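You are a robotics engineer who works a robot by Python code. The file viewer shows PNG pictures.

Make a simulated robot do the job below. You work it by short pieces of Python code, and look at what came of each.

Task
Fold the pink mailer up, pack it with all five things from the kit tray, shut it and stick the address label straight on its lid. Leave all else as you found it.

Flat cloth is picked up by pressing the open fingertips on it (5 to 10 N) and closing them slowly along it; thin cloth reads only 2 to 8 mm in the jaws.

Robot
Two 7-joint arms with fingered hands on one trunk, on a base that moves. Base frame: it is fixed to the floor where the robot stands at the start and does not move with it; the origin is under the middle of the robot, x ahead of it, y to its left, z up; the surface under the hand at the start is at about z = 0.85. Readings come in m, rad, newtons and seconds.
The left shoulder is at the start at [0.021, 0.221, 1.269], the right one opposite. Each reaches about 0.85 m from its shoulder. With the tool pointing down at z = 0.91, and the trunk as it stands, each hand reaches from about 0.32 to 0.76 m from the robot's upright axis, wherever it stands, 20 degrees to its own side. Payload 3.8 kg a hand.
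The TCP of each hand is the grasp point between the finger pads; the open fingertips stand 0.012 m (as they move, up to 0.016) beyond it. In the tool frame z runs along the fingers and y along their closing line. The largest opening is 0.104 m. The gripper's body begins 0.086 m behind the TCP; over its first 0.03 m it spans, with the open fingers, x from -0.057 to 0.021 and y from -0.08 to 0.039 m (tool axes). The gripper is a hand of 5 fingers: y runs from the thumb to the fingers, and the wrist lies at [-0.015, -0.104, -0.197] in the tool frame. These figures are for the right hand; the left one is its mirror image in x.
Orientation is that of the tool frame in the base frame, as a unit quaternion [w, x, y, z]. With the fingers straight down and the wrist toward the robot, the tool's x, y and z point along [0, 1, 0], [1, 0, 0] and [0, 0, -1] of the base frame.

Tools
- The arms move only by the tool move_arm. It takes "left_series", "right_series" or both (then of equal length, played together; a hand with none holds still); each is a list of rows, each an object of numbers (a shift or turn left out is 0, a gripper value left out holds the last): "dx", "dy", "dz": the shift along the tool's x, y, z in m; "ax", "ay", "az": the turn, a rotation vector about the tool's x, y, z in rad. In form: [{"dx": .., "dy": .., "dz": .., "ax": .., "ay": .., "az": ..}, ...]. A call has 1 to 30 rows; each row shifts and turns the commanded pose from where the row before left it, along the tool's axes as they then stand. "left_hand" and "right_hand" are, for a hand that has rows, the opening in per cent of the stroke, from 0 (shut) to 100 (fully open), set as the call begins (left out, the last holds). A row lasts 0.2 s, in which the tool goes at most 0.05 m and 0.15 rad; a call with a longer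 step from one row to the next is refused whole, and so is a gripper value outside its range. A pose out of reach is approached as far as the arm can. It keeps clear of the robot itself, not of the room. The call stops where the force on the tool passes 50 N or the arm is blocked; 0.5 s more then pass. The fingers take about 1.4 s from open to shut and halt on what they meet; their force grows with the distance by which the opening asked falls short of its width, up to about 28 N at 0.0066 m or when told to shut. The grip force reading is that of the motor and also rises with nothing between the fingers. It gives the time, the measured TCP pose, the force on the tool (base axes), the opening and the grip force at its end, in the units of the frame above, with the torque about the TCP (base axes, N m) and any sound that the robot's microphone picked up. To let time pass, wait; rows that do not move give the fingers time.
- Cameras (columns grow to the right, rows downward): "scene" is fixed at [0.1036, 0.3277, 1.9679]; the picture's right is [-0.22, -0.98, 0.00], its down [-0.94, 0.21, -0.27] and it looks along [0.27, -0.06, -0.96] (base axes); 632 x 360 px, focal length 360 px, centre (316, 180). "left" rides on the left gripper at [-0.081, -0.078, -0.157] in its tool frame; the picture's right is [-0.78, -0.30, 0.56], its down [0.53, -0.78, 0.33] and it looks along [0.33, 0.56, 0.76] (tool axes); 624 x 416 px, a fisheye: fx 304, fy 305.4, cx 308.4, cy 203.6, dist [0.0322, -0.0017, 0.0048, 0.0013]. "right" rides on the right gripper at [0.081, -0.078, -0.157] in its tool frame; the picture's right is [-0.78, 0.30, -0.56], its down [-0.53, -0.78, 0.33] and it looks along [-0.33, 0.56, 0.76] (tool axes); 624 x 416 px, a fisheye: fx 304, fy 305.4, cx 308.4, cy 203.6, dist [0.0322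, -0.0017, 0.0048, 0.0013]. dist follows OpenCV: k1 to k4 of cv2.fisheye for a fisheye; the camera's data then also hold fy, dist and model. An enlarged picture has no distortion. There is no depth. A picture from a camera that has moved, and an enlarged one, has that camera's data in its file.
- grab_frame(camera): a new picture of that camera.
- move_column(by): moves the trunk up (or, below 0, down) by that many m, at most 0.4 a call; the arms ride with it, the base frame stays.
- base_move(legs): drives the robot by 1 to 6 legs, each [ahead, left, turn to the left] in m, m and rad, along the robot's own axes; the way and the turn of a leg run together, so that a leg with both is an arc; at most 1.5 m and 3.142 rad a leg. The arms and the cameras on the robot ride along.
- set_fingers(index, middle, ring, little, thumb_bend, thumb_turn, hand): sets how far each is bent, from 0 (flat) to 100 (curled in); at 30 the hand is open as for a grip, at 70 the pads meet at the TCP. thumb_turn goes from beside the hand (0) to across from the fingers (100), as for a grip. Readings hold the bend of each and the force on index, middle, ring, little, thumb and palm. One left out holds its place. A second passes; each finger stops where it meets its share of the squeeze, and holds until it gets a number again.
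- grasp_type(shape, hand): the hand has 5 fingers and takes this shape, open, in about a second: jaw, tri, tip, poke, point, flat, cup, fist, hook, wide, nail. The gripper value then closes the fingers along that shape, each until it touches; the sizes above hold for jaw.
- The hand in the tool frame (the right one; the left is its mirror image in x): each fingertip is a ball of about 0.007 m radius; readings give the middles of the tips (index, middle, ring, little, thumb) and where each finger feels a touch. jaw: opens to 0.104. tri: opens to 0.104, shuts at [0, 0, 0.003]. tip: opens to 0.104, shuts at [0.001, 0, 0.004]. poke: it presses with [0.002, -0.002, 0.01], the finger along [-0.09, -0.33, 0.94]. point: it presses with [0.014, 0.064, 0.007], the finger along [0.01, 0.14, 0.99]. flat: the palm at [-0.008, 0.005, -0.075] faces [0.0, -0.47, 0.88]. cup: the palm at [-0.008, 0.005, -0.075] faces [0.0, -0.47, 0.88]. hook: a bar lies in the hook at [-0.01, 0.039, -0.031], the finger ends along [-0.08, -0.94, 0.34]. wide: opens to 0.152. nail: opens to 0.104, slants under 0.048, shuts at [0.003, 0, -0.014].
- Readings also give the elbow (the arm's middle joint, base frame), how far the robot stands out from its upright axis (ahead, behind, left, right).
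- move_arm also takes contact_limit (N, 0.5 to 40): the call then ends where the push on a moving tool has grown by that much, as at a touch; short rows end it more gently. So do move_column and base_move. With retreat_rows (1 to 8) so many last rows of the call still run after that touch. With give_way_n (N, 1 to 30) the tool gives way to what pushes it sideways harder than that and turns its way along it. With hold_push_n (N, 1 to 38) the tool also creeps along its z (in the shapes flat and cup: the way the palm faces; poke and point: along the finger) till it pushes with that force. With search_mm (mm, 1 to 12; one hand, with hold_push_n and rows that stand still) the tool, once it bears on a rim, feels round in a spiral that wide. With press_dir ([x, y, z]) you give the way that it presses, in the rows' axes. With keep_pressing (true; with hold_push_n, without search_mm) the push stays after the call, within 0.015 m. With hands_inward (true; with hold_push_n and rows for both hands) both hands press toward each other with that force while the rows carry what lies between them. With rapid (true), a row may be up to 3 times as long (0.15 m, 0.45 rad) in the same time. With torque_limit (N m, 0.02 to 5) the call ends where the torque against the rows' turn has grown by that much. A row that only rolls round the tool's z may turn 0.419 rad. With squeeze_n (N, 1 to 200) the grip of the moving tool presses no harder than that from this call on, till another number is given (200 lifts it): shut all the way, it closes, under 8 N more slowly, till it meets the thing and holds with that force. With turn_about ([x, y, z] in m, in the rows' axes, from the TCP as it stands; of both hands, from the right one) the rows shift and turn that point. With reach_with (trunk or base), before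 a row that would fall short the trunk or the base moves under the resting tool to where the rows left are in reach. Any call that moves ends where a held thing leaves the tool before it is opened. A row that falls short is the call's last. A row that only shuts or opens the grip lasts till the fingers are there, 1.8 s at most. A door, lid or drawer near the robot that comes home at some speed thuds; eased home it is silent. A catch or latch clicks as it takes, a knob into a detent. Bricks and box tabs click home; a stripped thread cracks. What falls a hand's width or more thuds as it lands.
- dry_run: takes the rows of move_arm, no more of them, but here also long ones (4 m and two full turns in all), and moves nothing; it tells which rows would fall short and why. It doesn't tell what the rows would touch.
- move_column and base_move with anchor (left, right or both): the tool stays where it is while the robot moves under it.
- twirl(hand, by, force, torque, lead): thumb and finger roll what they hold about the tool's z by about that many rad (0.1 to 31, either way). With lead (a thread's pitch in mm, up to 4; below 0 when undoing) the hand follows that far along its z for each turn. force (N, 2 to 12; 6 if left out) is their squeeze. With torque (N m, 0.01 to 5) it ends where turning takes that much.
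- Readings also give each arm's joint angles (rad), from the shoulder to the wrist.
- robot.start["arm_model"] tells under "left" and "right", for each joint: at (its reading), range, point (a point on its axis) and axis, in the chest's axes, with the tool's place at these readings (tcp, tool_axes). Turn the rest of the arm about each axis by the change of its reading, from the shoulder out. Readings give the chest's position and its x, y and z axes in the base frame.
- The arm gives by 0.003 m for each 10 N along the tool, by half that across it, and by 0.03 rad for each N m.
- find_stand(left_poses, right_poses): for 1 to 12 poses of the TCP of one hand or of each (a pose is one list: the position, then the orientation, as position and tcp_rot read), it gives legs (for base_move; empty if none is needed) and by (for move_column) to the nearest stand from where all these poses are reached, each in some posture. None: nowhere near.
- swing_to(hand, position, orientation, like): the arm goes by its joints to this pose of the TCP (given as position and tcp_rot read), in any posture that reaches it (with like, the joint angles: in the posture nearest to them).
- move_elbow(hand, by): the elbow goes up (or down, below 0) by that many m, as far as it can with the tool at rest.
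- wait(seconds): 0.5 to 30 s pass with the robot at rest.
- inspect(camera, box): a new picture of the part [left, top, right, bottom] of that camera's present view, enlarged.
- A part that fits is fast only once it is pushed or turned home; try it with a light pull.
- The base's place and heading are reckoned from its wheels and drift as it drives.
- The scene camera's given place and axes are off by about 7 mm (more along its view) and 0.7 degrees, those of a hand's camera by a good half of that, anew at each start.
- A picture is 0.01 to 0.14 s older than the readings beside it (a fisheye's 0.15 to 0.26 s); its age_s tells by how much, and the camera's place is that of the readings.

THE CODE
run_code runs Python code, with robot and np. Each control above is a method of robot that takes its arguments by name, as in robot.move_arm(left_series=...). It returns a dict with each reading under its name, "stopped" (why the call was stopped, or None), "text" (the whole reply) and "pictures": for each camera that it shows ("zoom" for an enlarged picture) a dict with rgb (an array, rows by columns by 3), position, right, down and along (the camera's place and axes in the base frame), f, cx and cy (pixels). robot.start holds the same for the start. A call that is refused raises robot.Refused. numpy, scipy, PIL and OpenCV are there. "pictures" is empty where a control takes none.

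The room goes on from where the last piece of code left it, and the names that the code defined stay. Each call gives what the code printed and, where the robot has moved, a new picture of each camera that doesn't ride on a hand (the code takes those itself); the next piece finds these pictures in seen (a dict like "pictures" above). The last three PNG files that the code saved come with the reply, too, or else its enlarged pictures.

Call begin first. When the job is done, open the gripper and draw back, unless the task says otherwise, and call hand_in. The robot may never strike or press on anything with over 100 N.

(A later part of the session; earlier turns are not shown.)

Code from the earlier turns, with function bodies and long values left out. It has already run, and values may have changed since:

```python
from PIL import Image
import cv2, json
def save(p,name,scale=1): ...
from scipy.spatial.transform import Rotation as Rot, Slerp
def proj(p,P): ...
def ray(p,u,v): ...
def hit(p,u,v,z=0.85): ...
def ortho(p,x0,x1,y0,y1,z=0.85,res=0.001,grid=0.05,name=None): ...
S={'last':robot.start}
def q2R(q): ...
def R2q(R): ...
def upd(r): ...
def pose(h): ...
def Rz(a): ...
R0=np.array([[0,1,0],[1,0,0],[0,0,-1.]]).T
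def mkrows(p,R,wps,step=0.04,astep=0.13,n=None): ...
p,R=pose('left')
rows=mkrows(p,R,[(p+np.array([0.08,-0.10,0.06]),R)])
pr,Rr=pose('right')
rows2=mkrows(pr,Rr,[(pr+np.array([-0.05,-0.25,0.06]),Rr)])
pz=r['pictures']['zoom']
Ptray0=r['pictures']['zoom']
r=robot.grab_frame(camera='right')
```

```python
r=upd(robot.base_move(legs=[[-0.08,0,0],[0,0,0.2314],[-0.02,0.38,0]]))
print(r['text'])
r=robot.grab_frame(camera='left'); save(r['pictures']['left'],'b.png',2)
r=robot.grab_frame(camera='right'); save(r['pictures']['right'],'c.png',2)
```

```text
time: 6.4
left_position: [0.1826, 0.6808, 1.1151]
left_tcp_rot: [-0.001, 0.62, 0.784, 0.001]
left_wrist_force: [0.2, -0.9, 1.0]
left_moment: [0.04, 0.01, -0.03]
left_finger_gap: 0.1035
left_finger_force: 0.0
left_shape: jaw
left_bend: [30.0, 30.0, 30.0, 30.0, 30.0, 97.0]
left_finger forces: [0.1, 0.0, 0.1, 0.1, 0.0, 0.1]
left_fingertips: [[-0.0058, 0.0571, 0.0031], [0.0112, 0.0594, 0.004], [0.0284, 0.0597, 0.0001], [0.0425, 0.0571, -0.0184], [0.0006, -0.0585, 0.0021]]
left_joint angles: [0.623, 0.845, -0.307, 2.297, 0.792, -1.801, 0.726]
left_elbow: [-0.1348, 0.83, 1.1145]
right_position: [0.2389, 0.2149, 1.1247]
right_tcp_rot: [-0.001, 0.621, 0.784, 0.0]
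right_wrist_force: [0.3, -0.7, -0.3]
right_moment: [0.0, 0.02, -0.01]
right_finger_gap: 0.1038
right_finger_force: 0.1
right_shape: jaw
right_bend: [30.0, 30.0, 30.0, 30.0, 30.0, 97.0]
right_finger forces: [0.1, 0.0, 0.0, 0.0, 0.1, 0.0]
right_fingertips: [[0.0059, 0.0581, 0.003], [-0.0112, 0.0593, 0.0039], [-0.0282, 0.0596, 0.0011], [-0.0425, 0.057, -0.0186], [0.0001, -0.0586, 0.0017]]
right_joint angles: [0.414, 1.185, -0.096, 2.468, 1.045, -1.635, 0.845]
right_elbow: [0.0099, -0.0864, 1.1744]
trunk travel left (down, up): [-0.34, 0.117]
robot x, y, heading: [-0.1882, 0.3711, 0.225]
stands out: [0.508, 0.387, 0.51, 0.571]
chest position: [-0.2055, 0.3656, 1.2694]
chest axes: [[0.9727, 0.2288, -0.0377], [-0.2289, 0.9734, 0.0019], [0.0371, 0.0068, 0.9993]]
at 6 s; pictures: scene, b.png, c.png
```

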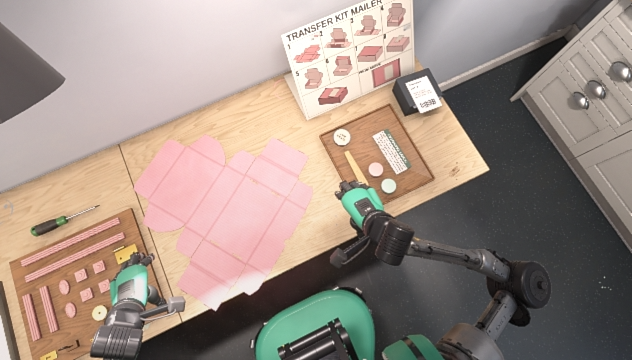

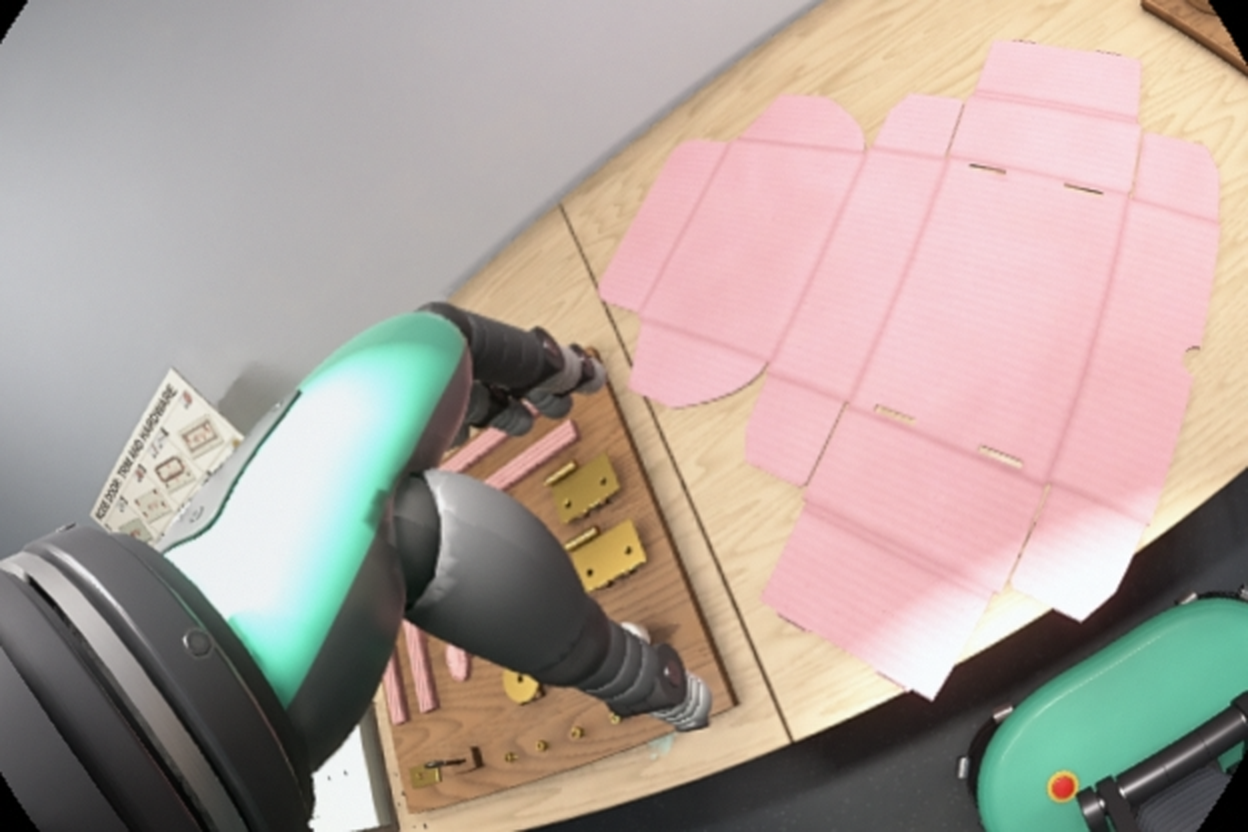

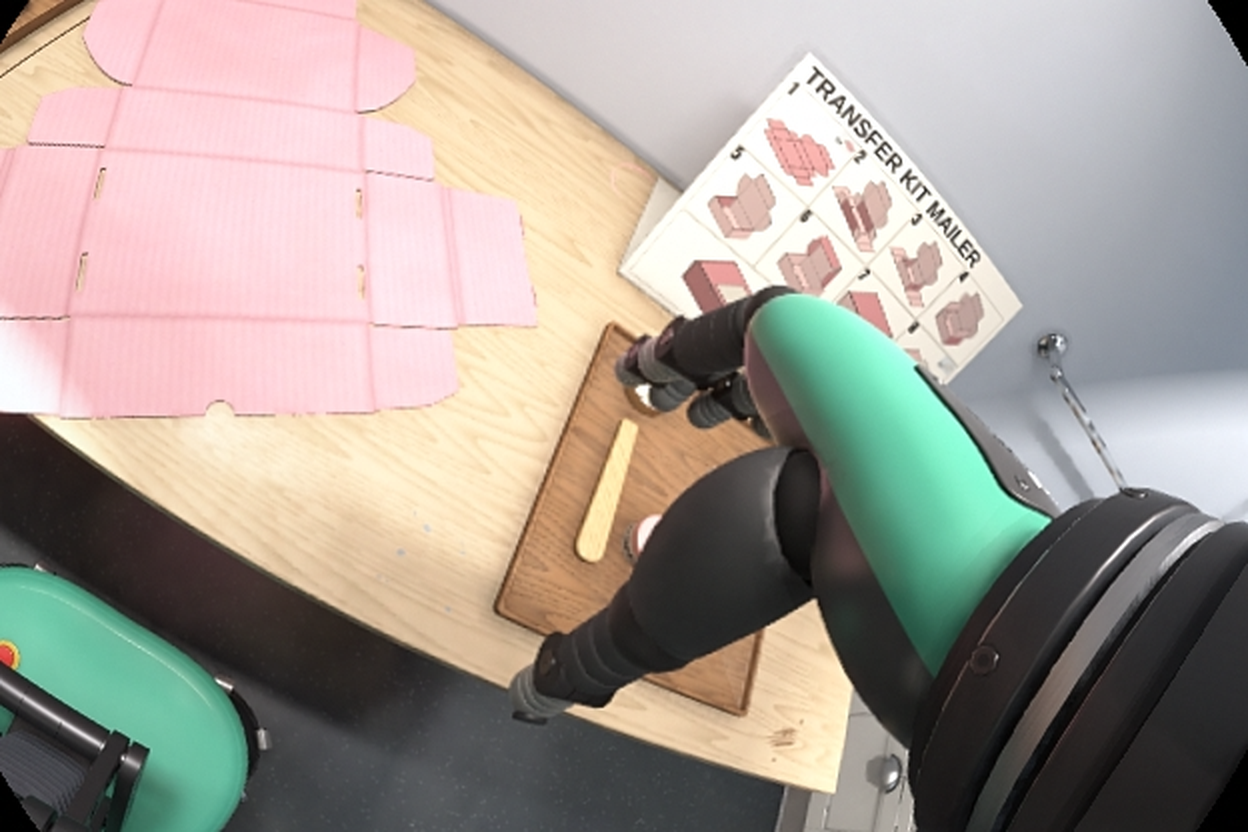

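```python
TH=13.2; RT=Rz(-TH)   # base -> table frame
def toT(p):
    q=dict(p)
    for k in ('position','right','down','along'): q[k]=RT@np.asarray(p[k],float)
    return q
def pose(h):
    r=S['last']; return RT@np.array(r[h+'_position'],float), RT@q2R(r[h+'_tcp_rot'])
def pic(cam,box=None):
    if box is None:
        r=robot.grab_frame(camera=cam); p=r['pictures'][cam]
    else:
        r=robot.inspect(camera=cam,box=[int(round(b)) for b in box]); p=r['pictures']['zoom']
    p=toT(p); p['cam']=cam
    return p
def orthoF(p,org,ang,a0,a1,b0,b1,z=0.852,res=0.0006,grid=0.05,name=None):
    # frame at org, heading ang (deg); a ahead (up in the picture), b left
    q=dict(p); R=Rz(-ang); o=np.array([org[0],org[1],0])
    q['position']=R@(p['position']-o)
    for k in ('right','down','along'): q[k]=R@p[k]
    return ortho(q,a0,a1,b0,b1,z=z,res=res,grid=grid,name=name)
ps=pic('scene',[125,125,325,320])
orthoF(ps,(0.445,0.409),34.2,-0.18,0.40,-0.30,0.30,name='a.png',res=0.0005,grid=0.05)
pr=pic('right',[150,50,290,190]); save(pr,'b.png',2)
pl=pic('left',[370,220,590,360]); save(pl,'c.png',2)
print(pr['rgb'].shape)
```

```text
(624, 624, 3)
at 6 s; pictures: a.png, b.png, c.png
```

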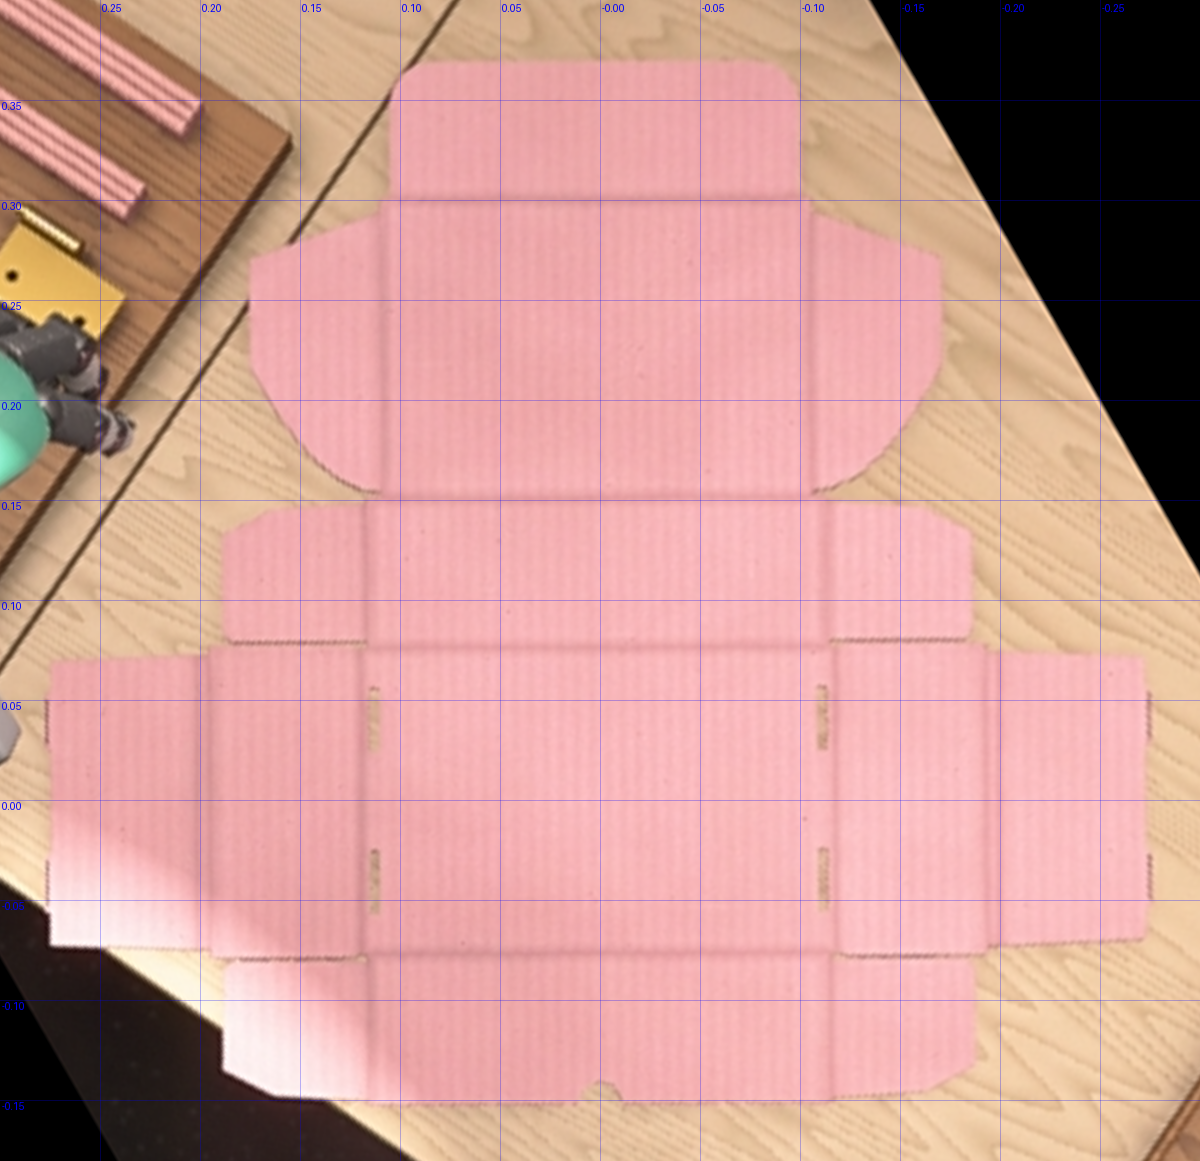

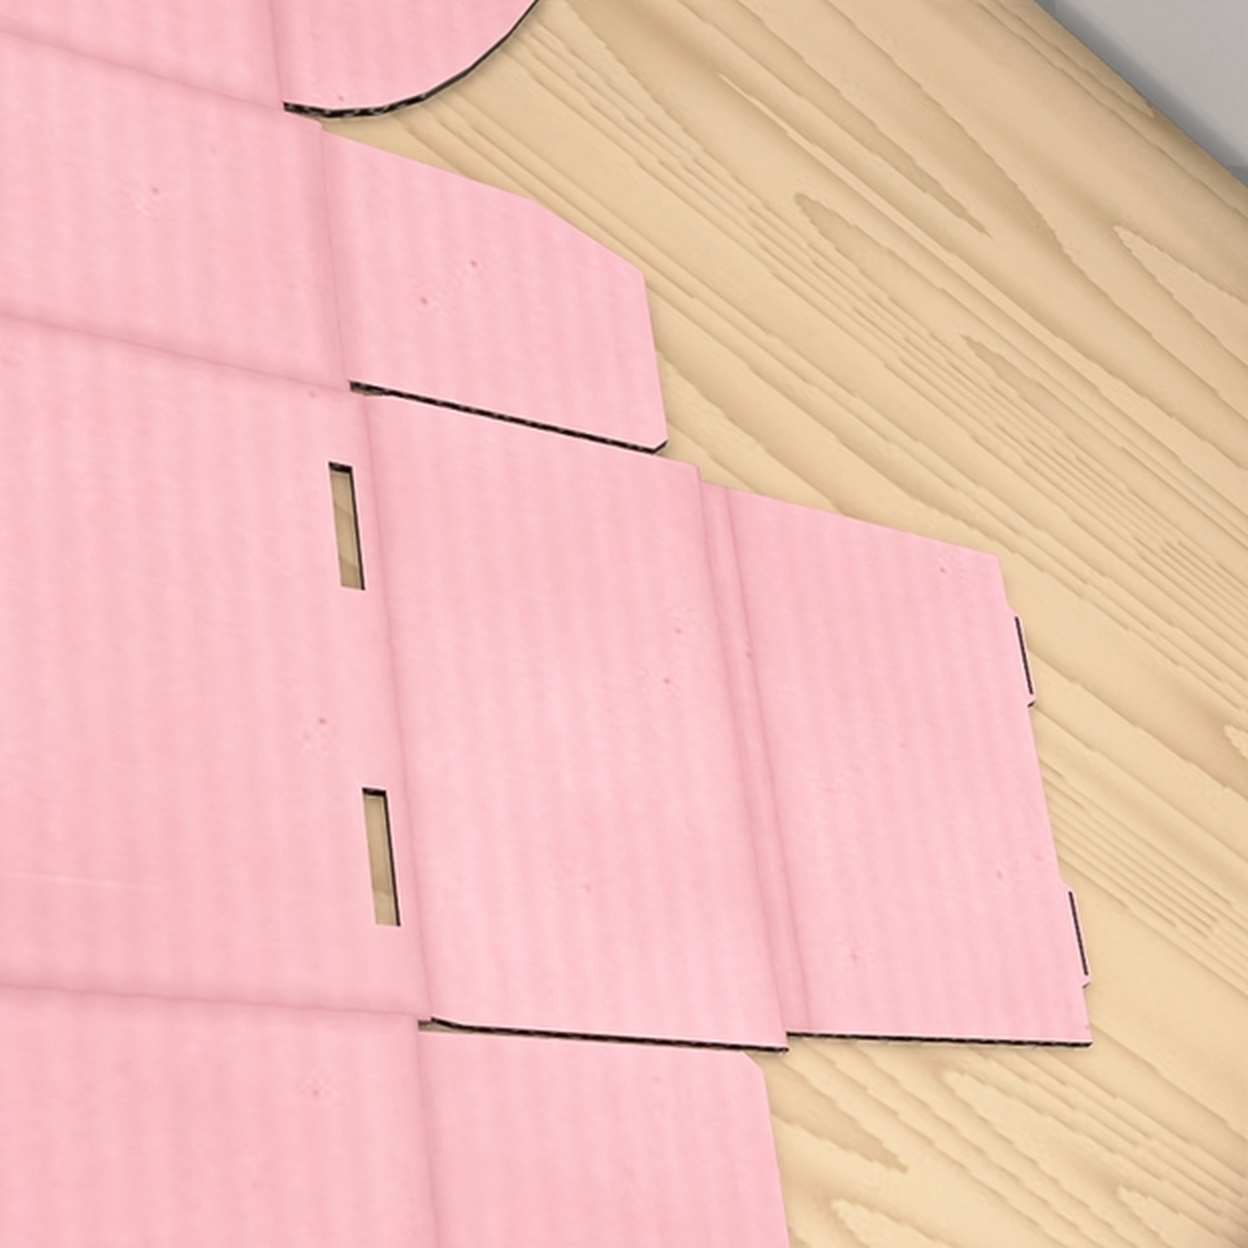

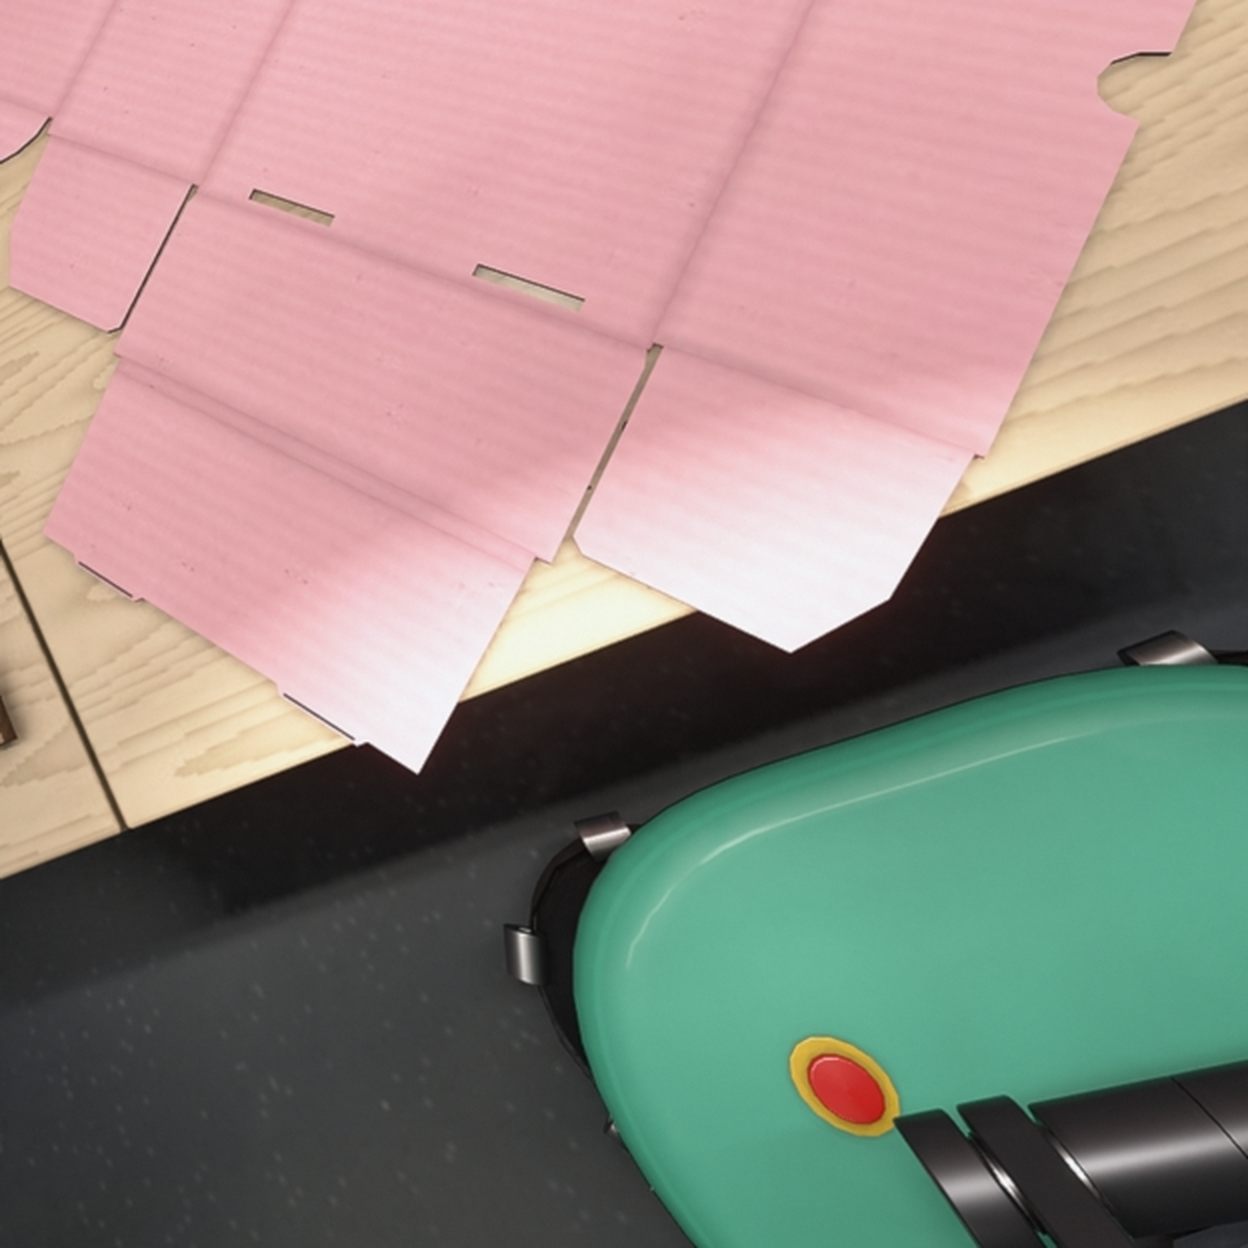

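```python
pr=pic('right',[0,0,300,230]); pl=pic('left',[290,0,624,360])
orthoF(pr,(0.445,0.409),34.2,-0.18,0.40,-0.30,0.30,name='a.png',res=0.0005,grid=0.05)
orthoF(pl,(0.445,0.409),34.2,-0.18,0.40,-0.30,0.30,name='b.png',res=0.0005,grid=0.05)
print(pr['position'],pl['position'])
```

```text
[0.203  0.2363 1.2822] [0.2549 0.5405 1.2756]
at 6 s; pictures: a.png, b.png
```

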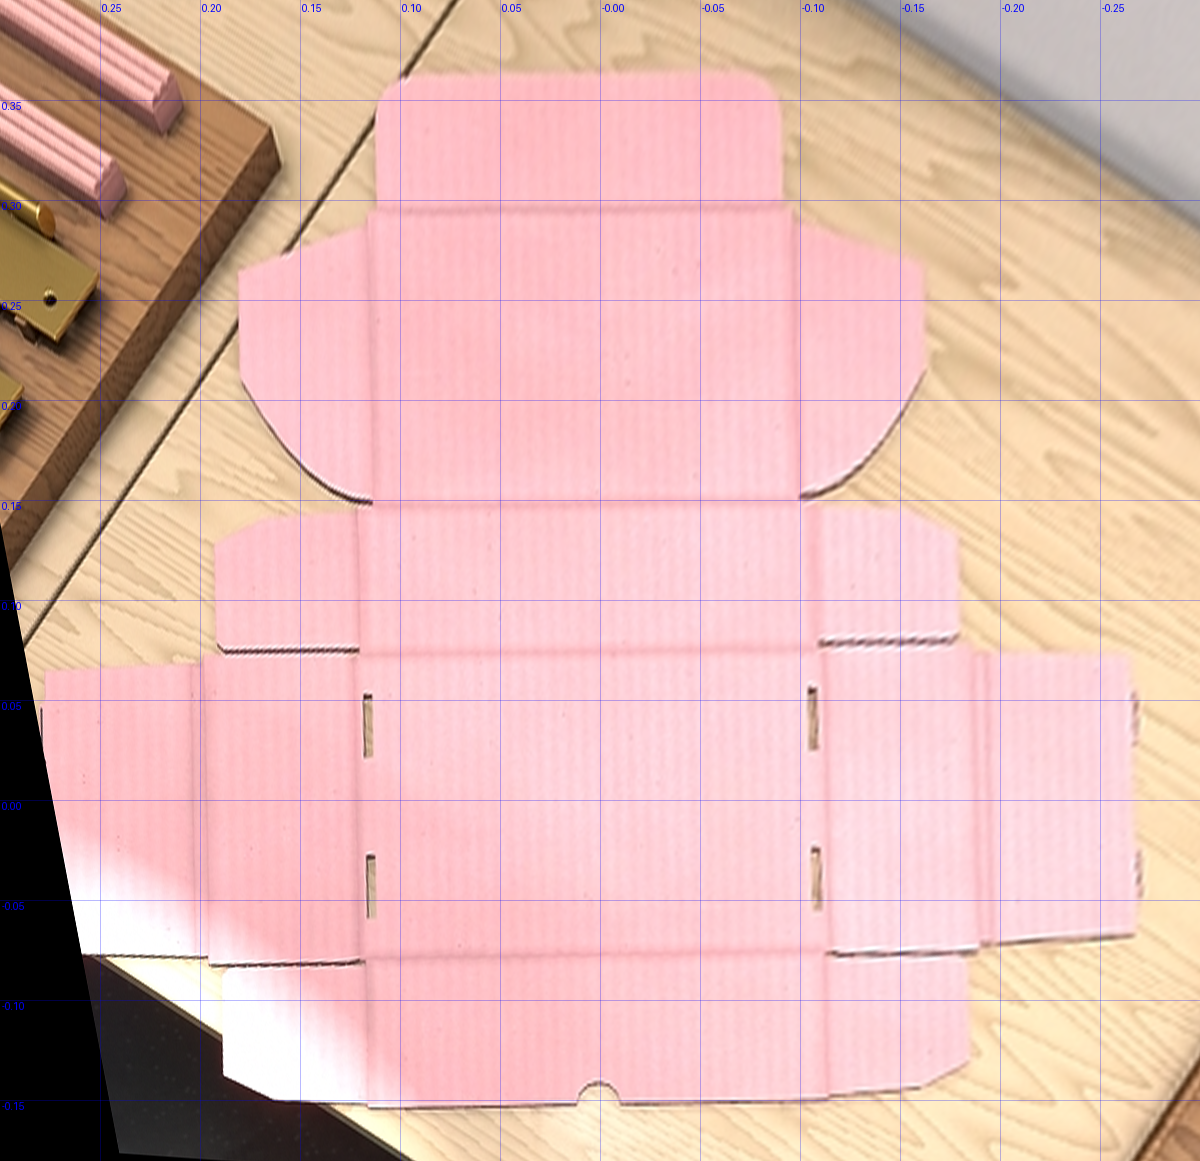

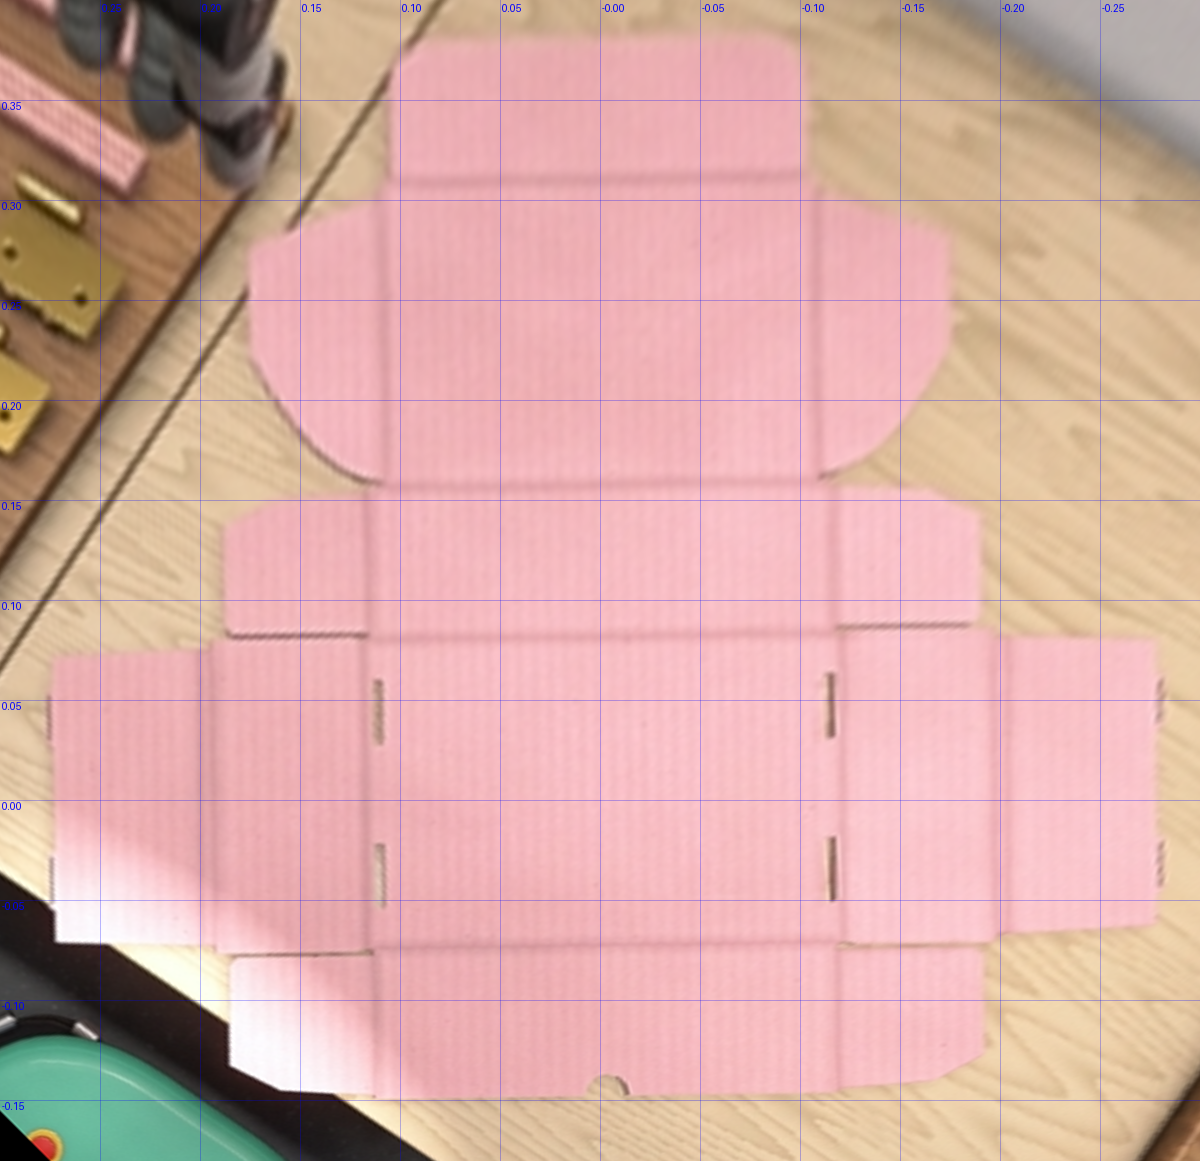

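```python
def Rx(a): return Rot.from_euler('x',a,degrees=True).as_matrix()
def Ry(a): return Rot.from_euler('y',a,degrees=True).as_matrix()
def ori(yaw=0,pitch=0,roll=0):
    # tool down, wrist toward robot; pitch>0 tips the fingers forward; roll>0 tips the fingers to the left; then yaw
    return Rz(yaw)@Rx(roll)@Ry(-pitch)@R0
def F(h,r=None):
    r=r or S['last']; return RT@np.array(r[h+'_wrist_force'])
def brief(r,hs=('left','right')):
    s=''
    for h in hs:
        p=RT@np.array(r[h+'_position']); s+=' %s p=%s F=%s gap=%.4f ff=%s |'%(h[0].upper(),np.round(p,4),np.round(F(h,r),1),r[h+'_finger_gap'],r[h+'_finger forces'])
    ex=[k for k in r if k not in robot.start and 'joints allow' not in k]
    print('t=%.1f'%r['time'],s,('STOP: '+str(r['stopped'])) if r['stopped'] else '',{k:r[k] for k in ex} if ex else '')
def go(L=None,R=None,step=0.04,astep=0.13,hold=0,dry=False,quiet=False,n=None,**kw):
    rows={}
    for h,w in (('left',L),('right',R)):
        if w is None: continue
        if isinstance(w,tuple): w=[w]
        p,Rm=pose(h); ww=[]; Rl=Rm; pl=p
        for a,b in w:
            Rl=Rl if b is None else b; pl=pl if a is None else np.asarray(a,float); ww.append((pl,Rl))
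        rows[h]=(p,Rm,ww)
    if n is None and len(rows)==2 and len(rows['left'][2])==len(rows['right'][2]):
        n=[]
        for i in range(len(rows['left'][2])):
            k=1
            for h in rows:
                p,Rm,ww=rows[h]; a=(p,Rm) if i==0 else ww[i-1]
                k=max(k,len(mkrows(a[0],a[1],[ww[i]],step,astep)))
            n.append(k)
    rr={h:mkrows(v[0],v[1],v[2],step,astep,n) for h,v in rows.items()}
    N=max(len(v) for v in rr.values())+hold
    for h in rr: rr[h]=rr[h]+[{'dx':0.0}]*(N-len(rr[h]))
    if dry:
        if N>30:
            rr={h:mkrows(v[0],v[1],v[2],0.3,0.6) for h,v in rows.items()}; N=max(len(v) for v in rr.values())
            for h in rr: rr[h]=rr[h]+[{'dx':0.0}]*(N-len(rr[h]))
        t=robot.dry_run(**{h+'_series':v for h,v in rr.items()})['text']
        t=' / '.join(l for l in t.split('\n') if 'fingertips at the last' not in l)
        if not quiet: print('DRY',t)
        return t
    for i in range(0,N,30):
        r=upd(robot.move_arm(**{h+'_series':v[i:i+30] for h,v in rr.items()},**kw))
        if r['stopped']: break
    if not quiet or r['stopped']:
        brief(r,tuple(rr))
        for h in rr:
            p,Rm=pose(h); pt,Rt=rows[h][2][-1]; e=p-pt; ea=np.degrees(Rot.from_matrix(Rt.T@Rm).magnitude())
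            if np.linalg.norm(e)>0.003 or ea>1.5: print('   ',h,'err mm',np.round(e*1000,1),'deg %.1f'%ea)
    return r
def rawpic(cam,box=None):
    p=pic(cam,box)
    if cam!='scene': p['tool']=pose(cam)
    return p
CAL=[]
def calshot():
    upd(robot.wait(seconds=0.5))
    for h in ('left','right'):
        CAL.append(rawpic(h))
print(pose('left'),pose('right'))
calshot()
Ls=[((0.40,0.62,1.05),ori(0)),((0.42,0.62,1.03),ori(-35,0,0)),((0.45,0.60,1.05),ori(-20,25,0)),((0.40,0.58,1.02),ori(20,0,0)),((0.42,0.60,1.0),ori(-10,10,-25)),((0.45,0.64,1.06),ori(-60,0,0)),((0.42,0.62,1.05),ori(0,-10,20))]
Rs=[((p[0],0.80-p[1],p[2]),np.diag([1,-1,1])@R@np.diag([-1,1,1])) for p,R in Ls]
for a,b in zip(Ls,Rs): go(L=a,R=b,dry=True)
```

```text
(array([0.3332, 0.6211, 1.1151]), array([[-0.0022,  1.    ,  0.0003],
       [ 1.    ,  0.0022,  0.0028],
       [ 0.0028,  0.0003, -1.    ]])) (array([0.2817, 0.1547, 1.1247]), array([[-0.0006,  1.    , -0.0012],
       [ 1.    ,  0.0006,  0.0016],
       [ 0.0016, -0.0012, -1.    ]]))
DRY every row is in reach
DRY every row is in reach
DRY every row is in reach
DRY every row is in reach
DRY every row is in reach
DRY every row is in reach
DRY every row is in reach
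at 7 s; pictures: scene
```

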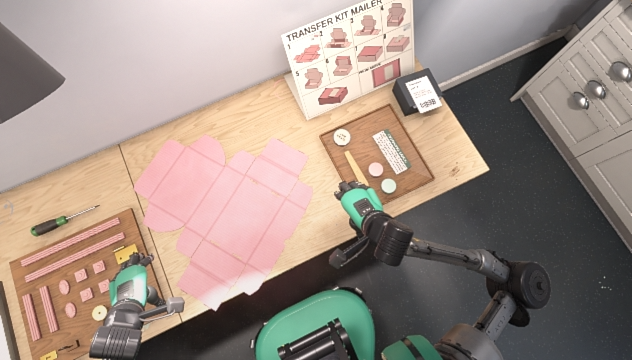

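```python
def zoomat(cam,P,half,full=None):
    f=full or rawpic(cam); uv=proj(f,P); H,W=f['rgb'].shape[:2]
    u=np.clip(uv[0],half,W-half); v=np.clip(uv[1],half,H-half)
    return rawpic(cam,[u-half,v-half,u+half,v+half])
CAL=[]
def calshot():
    upd(robot.wait(seconds=0.5))
    for h in ('left','right'):
        f=rawpic(h); CAL.append(f); CAL.append(zoomat(h,[0.445,0.409,0.852],100,f))
calshot()
for a,b in zip(Ls,Rs):
    go(L=a,R=b); calshot()
def sheet(ims,name,cols=3,w=624):
    ims=[(i if isinstance(i,Image.Image) else Image.fromarray(np.asarray(i['rgb']).astype('uint8'))) for i in ims]
    ims=[i.resize((w,int(i.height*w/i.width)),Image.LANCZOS) for i in ims]
    rows=[ims[i:i+cols] for i in range(0,len(ims),cols)]
    H=sum(max(i.height for i in r) for r in rows); I=Image.new('RGB',(w*min(cols,len(ims)),H)); y=0
    for r in rows:
        for j,i in enumerate(r): I.paste(i,(j*w,y))
        y+=max(i.height for i in r)
    I.save(name)
sheet(CAL[1::2],'a.png',cols=6,w=220)
```

```text
t=8.8  L p=[0.3993 0.6176 1.0498] F=[ 0.6 -0.   0. ] gap=0.1035 ff=[0.0, 0.1, 0.0, 0.0, 0.0, 0.0] | R p=[0.3987 0.1791 1.0525] F=[-0.  -0.1  0. ] gap=0.1038 ff=[0.0, 0.0, 0.0, 0.0, 0.0, 0.1] |  
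t=11.0  L p=[0.4201 0.6207 1.0287] F=[ 0.9 -0.6 -0.2] gap=0.1035 ff=[0.0, 0.1, 0.0, 0.1, 0.0, 0.0] | R p=[0.42   0.1794 1.0309] F=[ 0.6 -0.9 -0.5] gap=0.1038 ff=[0.1, 0.0, 0.0, 0.1, 0.0, 0.0] |  
t=12.6  L p=[0.4492 0.6007 1.0513] F=[0.  0.  0.3] gap=0.1035 ff=[0.0, 0.1, 0.0, 0.1, 0.0, 0.1] | R p=[0.4489 0.1998 1.0493] F=[-0.6 -0.2 -0.8] gap=0.1038 ff=[0.0, 0.1, 0.0, 0.0, 0.0, 0.0] |  
t=15.1  L p=[0.3986 0.5813 1.0197] F=[-0.5 -0.7 -0.2] gap=0.1035 ff=[0.0, 0.1, 0.0, 0.0, 0.0, 0.1] | R p=[0.3982 0.2206 1.023 ] F=[ 0.1 -0.   0. ] gap=0.1038 ff=[0.0, 0.1, 0.0, 0.1, 0.0, 0.0] |  
    right err mm [-1.8  0.6  3. ] deg 0.2
t=17.3  L p=[0.4209 0.6017 1.0005] F=[-0.4 -1.2 -0.6] gap=0.1035 ff=[0.1, 0.1, 0.0, 0.1, 0.1, 0.0] | R p=[0.4226 0.1983 0.9994] F=[ 1.1 -0.5 -0.6] gap=0.1038 ff=[0.1, 0.0, 0.0, 0.0, 0.1, 0.0] |  
    right err mm [ 2.6 -1.7 -0.6] deg 0.5
t=19.8  L p=[0.4491 0.6392 1.061 ] F=[-0.1  0.2  1. ] gap=0.1035 ff=[0.1, 0.0, 0.0, 0.1, 0.0, 0.0] | R p=[0.4495 0.1611 1.0608] F=[ 0.5 -0.1 -0.5] gap=0.1038 ff=[0.0, 0.0, 0.0, 0.0, 0.0, 0.0] |  
t=22.4  L p=[0.4203 0.6199 1.049 ] F=[-0.4 -0.4 -0.2] gap=0.1035 ff=[0.1, 0.0, 0.1, 0.0, 0.0, 0.0] | R p=[0.4204 0.1822 1.0507] F=[-0.1 -0.8  0.3] gap=0.1038 ff=[0.0, 0.0, 0.0, 0.0, 0.0, 0.1] |
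at 23 s; pictures: scene, a.png
```

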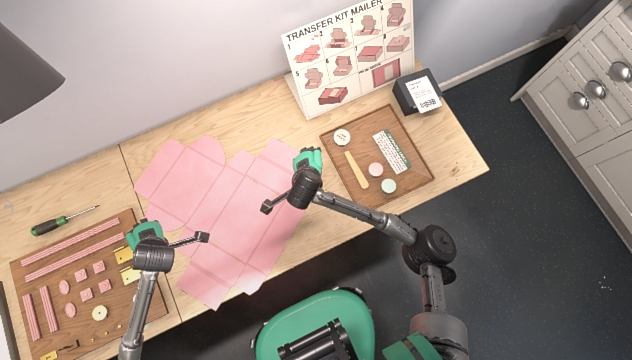

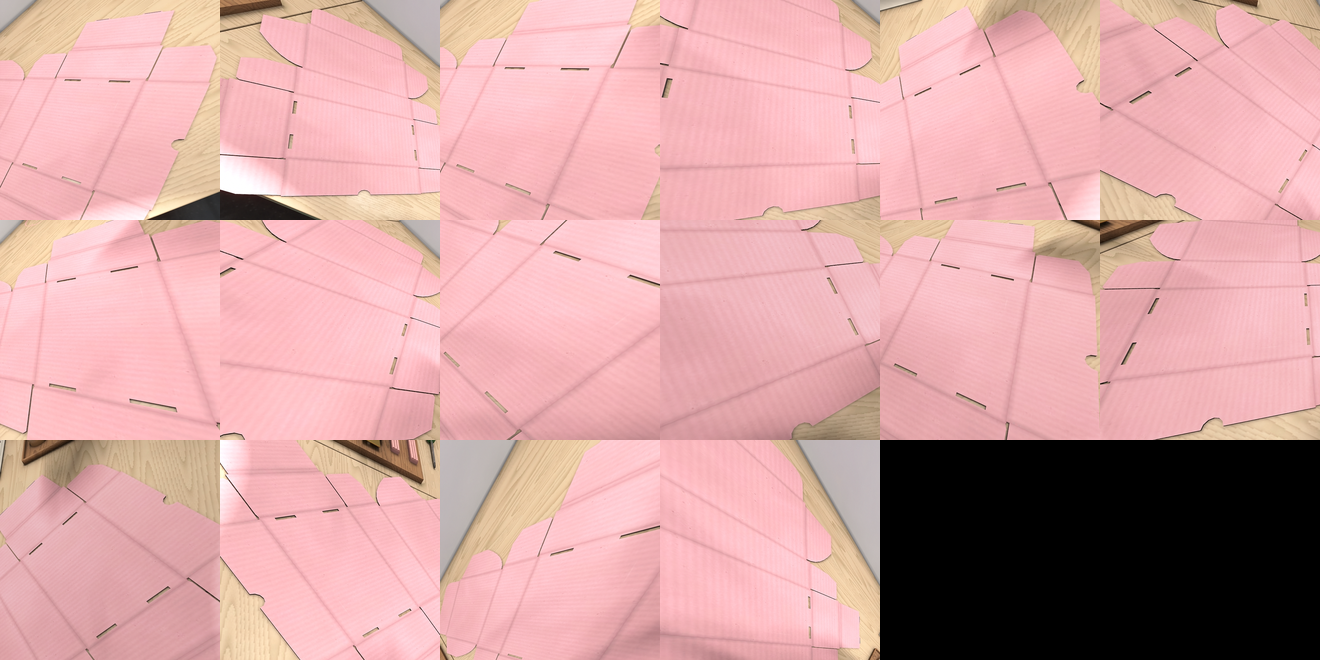

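```python
from scipy.optimize import least_squares
def M2T(a,b,org=(0.445,0.409),ang=34.2,z=0.852):
    return np.array([org[0],org[1],z])+Rz(ang)@np.array([a,b,0])
LM=[(0.041,0.113),(-0.041,0.113),(0.041,-0.111),(-0.040,-0.111),(-0.143,0.0),(0.152,0.113),(0.153,-0.110),(0.296,0.109),(0.297,-0.104),(0.27,0.174),(0.271,-0.170),(0.07,0.274),(0.071,-0.272),(-0.07,-0.273),(0.077,0.192),(0.077,-0.190),(-0.077,-0.190),(-0.134,-0.187),(0.364,0.098),(0.364,-0.093),(0.135,0.188),(0.135,-0.186)]
LM=np.array([M2T(*l) for l in LM])
def patch(p,P,half,res=0.0005):
    g=np.arange(-half,half+1)*res
    X,Y=np.meshgrid(P[0]-g,P[1]-g,indexing='ij')
    W=np.stack([X,Y,np.full_like(X,P[2])],-1); uv=proj(p,W).astype('float32')
    H,Wd=p['rgb'].shape[:2]
    if ((W-p['position'])@p['along']).min()<0.02 or uv[...,0].min()<2 or uv[...,1].min()<2 or uv[...,0].max()>Wd-3 or uv[...,1].max()>H-3: return None
    im=cv2.remap(np.asarray(p['rgb']).astype('float32'),uv[...,0],uv[...,1],cv2.INTER_LINEAR)
    return cv2.GaussianBlur((im[...,1]-im[...,2])/(im.sum(-1)+150),(0,0),1.5)
def match(T,Iq):
    m=cv2.matchTemplate(Iq,T,cv2.TM_CCOEFF_NORMED); i,j=np.unravel_index(m.argmax(),m.shape)
    if i in (0,m.shape[0]-1) or j in (0,m.shape[1]-1): return None
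    di=0.5*(m[i-1,j]-m[i+1,j])/(m[i-1,j]-2*m[i,j]+m[i+1,j]); dj=0.5*(m[i,j-1]-m[i,j+1])/(m[i,j-1]-2*m[i,j]+m[i,j+1])
    return (i+di-(m.shape[0]-1)/2, j+dj-(m.shape[1]-1)/2, m[i,j])
obs=[]
views=CAL+[ps]
for k,P in enumerate(LM):
    T=patch(ps,P,36)
    if T is None: continue
    obs.append((len(views)-1,k,proj(ps,P)))
    for vi,v in enumerate(CAL):
        Iq=patch(v,P,66)
        if Iq is None: continue
        m=match(T,Iq)
        if m is None or m[2]<(0.88 if k>3 else 0.6): continue
        obs.append((vi,k,proj(v,P-np.array([m[0],m[1],0])*0.0005)))
print(len(obs))
def corr(p,c,e=None):
    q=dict(p)
    Rt=p['tool'][1] if 'tool' in p else np.eye(3)
    Rc=Rt@Rot.from_rotvec(c[3:]).as_matrix()@Rt.T; t=Rt@c[:3]
    if e is not None: Rc=Rot.from_rotvec(e[3:]).as_matrix()@Rc; t=t+e[:3]
    q['position']=p['position']+t
    for k in ('right','down','along'): q[k]=Rc@p[k]
    return q
nv=len(CAL)//2
ci={'left':0,'right':1,'scene':2}
byv={}
for vi,k,uv in obs: byv.setdefault(vi,[]).append((k,uv))
byv={vi:(np.array([o[0] for o in l]),np.array([o[1] for o in l])) for vi,l in byv.items()}
def res(x):
    C=x[:18].reshape(3,6); E=x[18:18+6*nv].reshape(nv,6); dL=x[18+6*nv:-1].reshape(-1,3); L=LM+dL+[0,0,x[-1]]; out=[]
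    for vi,(ks,uvs) in byv.items():
        v=views[vi]; q=corr(v,C[ci[v['cam']]],E[vi//2] if vi<len(CAL) else None)
        d=np.linalg.norm(L[ks]-q['position'],axis=1)[:,None]
        out.append(((proj(q,L[ks])-uvs)*d/v['f']/0.0006).ravel())
    out+= [(C[:,:3]/0.006).ravel(),(C[:,3:]/0.01).ravel(),(E[:,:3]/0.0008).ravel(),(E[:,3:]/0.002).ravel(),dL[:,2]/np.where(np.arange(len(LM))<4,0.0002,0.004)]
    return np.concatenate(out)
sol=least_squares(res,np.zeros(18+6*nv+3*len(LM)+1),loss='soft_l1',x_scale=0.001)
x=sol.x; print('rms',np.sqrt(np.mean(res(x)[:2*len(obs)]**2))*0.6,'mm')
print(x[:18].reshape(3,6)*1000); print('E',np.round(x[18:18+6*nv].reshape(nv,6)*1000,1)); print('z',0.852+x[-1]); print(np.round(x[18+6*nv:-1].reshape(-1,3)*1000,1))
```

```text
353
rms 1.190906845758221 mm
[[-1.3817  1.3683  0.4086 10.5205 -1.8552 -0.1265]
 [-3.7614 -0.8688 -1.5139 -6.3895  1.227   4.2558]
 [ 0.0714 -0.3059 -4.2981  0.0869 -2.8241 10.8206]]
E [[ 0.5 -0.2 -0.2 -0.3  0.2  0.3]
 [ 0.3  0.4 -0.5  0.1  0.6  0.2]
 [ 0.  -0.2 -0.8 -0.7 -0.5 -0.9]
 [ 0.1  0.2  0.2  0.6 -0.4  0.5]
 [-0.3  0.5  0.5  0.1 -1.1  0.5]
 [ 0.2 -1.4  0.   0.9 -1.3  1. ]
 [ 0.9 -0.5  0.2 -0.4  0.1  1.7]
 [ 0.   0.7 -0.4  1.4  0.6 -1.3]
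 [ 0.3  0.4  0.   0.8  0.5 -2. ]
 [-0.3 -0.5 -0.1 -0.7  0.9 -0.5]
 [-0.5  0.4 -0.3  0.   1.2  0.7]
 [ 0.5 -0.5  0.  -1.2 -0.2  0.7]
 [ 0.1 -0.   0.5  0.2  0.2 -0.7]
 [-0.3  0.4  0.4 -0.  -0.1 -0.3]
 [-0.9 -0.3  0.  -0.9  0.2 -0. ]
 [-0.6  0.2  0.2  0.5 -0.1 -0.3]]
z 0.8530315210899602
[[-0.2  1.4 -0.1]
 [ 0.3  0.7  0. ]
 [ 1.   3.3 -0. ]
 [ 1.9  2.8  0. ]
 [ 2.   0.7  0.4]
 [-2.4  2.7  1. ]
 [ 1.5  4.2 -0.5]
 [-2.8  3.3  0.5]
 [-1.4  5.8  1.2]
 [-2.8  1.6  1.3]
 [-0.7  5.8  1.4]
 [-1.5 -0.1  0.1]
 [ 1.6  5.4  1.5]
 [ 3.1  4.6  1.1]
 [-1.4  1.1  0.2]
 [ 1.   4.9  1.2]
 [ 2.8  3.5  0.6]
 [ 2.9  3.2  0.8]
 [-2.9  2.7  1.6]
 [-2.4  5.5  1.5]
 [-1.5  1.2  0.7]
 [ 0.4  4.9  1.1]]
at 23 s; pictures: none, as the robot has not moved
```

```python
CC={k:x[:18].reshape(3,6)[i].copy() for k,i in ci.items()}
def cpic(cam,box=None):
    p=rawpic(cam,box); return corr(p,CC[cam])
def czoom(cam,P,half):
    f=cpic(cam); uv=proj(f,P); H,W=f['rgb'].shape[:2]
    half=min(half,H//2)
    u=np.clip(uv[0],half,W-half); v=np.clip(uv[1],half,H-half)
    return cpic(cam,[u-half,v-half,u+half,v+half])
go(L=((0.42,0.56,1.02),ori(-10,0,-20)),R=((0.50,0.27,1.03),ori(0,0,0)))
ims=[]
for sh,op in (('nail',100),('nail',30),('nail',0),('poke',None),('point',None),('flat',None),('hook',None),('jaw',0),('tip',0)):
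    if sh!=S['last']['right_shape']: r=upd(robot.grasp_type(shape=sh,hand='right'))
    if op is not None: r=upd(robot.move_arm(right_series=[{'dx':0}],right_hand=op))
    r=upd(robot.wait(seconds=0.5))
    print(sh,op,r['right_bend'],r['right_fingertips'],r['right_finger_gap'])
    p,Rm=pose('right'); ims.append(czoom('left',p+Rm@np.array([0,0,-0.04]),80))
sheet(ims,'a.png',cols=3,w=440)
```

```text
t=24.6  L p=[0.4206 0.5593 1.0202] F=[ 0.4 -0.1  0.3] gap=0.1035 ff=[0.1, 0.0, 0.0, 0.0, 0.0, 0.0] | R p=[0.5005 0.2714 1.0269] F=[-0.2  0.9  0.4] gap=0.1038 ff=[0.1, 0.1, 0.1, 0.1, 0.0, 0.0] |  
    right err mm [ 0.5  1.4 -3.1] deg 0.3
nail 100 [30.0, 93.0, 95.0, 96.0, 30.0, 97.0] [[-0.0004, 0.0584, 0.0027], [-0.0092, -0.0039, -0.0479], [-0.0255, -0.0069, -0.0545], [-0.0352, -0.0078, -0.0618], [-0.0002, -0.0598, 0.0013]] 0.1041
nail 30 [70.0, 93.0, 95.0, 96.0, 50.0, 100.0] [[0.0019, 0.0234, -0.0124], [-0.0092, -0.0039, -0.0479], [-0.0255, -0.0069, -0.0545], [-0.0352, -0.0078, -0.0618], [0.0021, -0.0238, -0.0155]] 0.0309
nail 0 [77.0, 96.0, 98.0, 99.0, 52.0, 100.0] [[0.0039, 0.0023, -0.0139], [-0.0092, -0.0044, -0.0505], [-0.0255, -0.0068, -0.0592], [-0.0364, -0.0079, -0.0656], [0.0015, -0.005, -0.0165]] 0.0001
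poke None [71.0, 93.0, 95.0, 96.0, 100.0, 100.0] [[0.0022, 0.0007, 0.0027], [-0.0091, -0.0043, -0.0471], [-0.0251, -0.0069, -0.0548], [-0.0367, -0.0095, -0.0627], [0.0058, -0.0026, -0.0414]] 0.0001
point None [29.0, 100.0, 100.0, 100.0, 99.0, 87.0] [[0.0139, 0.0626, 0.0001], [-0.01, -0.0066, -0.0572], [-0.0252, -0.0093, -0.0615], [-0.0378, -0.0101, -0.0673], [0.018, 0.0306, -0.0274]] 0.0001
flat None [1.0, 0.0, 0.0, 0.0, 32.0, 1.0] [[0.0123, 0.0958, -0.0241], [-0.0109, 0.1058, -0.0196], [-0.0322, 0.0963, -0.0237], [-0.055, 0.0756, -0.0358], [0.0407, 0.056, -0.0474]] 0.0962
hook None [59.0, 52.0, 58.0, 68.0, 74.0, 13.0] [[0.0081, 0.0328, -0.0163], [-0.0116, 0.0367, -0.0109], [-0.0288, 0.0311, -0.015], [-0.0467, 0.0205, -0.0303], [0.0503, 0.0493, -0.0424]] 0.0398
jaw 0 [69.0, 71.0, 71.0, 71.0, 70.0, 100.0] [[0.0066, 0.0048, 0.0048], [-0.011, 0.0032, 0.0041], [-0.0268, 0.0041, -0.0005], [-0.0429, 0.0053, -0.0117], [0.0002, -0.0063, 0.0046]] 0.0
tip 0 [70.0, 95.0, 97.0, 98.0, 70.0, 100.0] [[0.0016, 0.0043, 0.0044], [-0.0089, -0.0042, -0.0497], [-0.0254, -0.0076, -0.0579], [-0.0363, -0.0079, -0.0633], [-0.0011, -0.0018, 0.0017]] 0.0
at 52 s; pictures: scene, a.png
```

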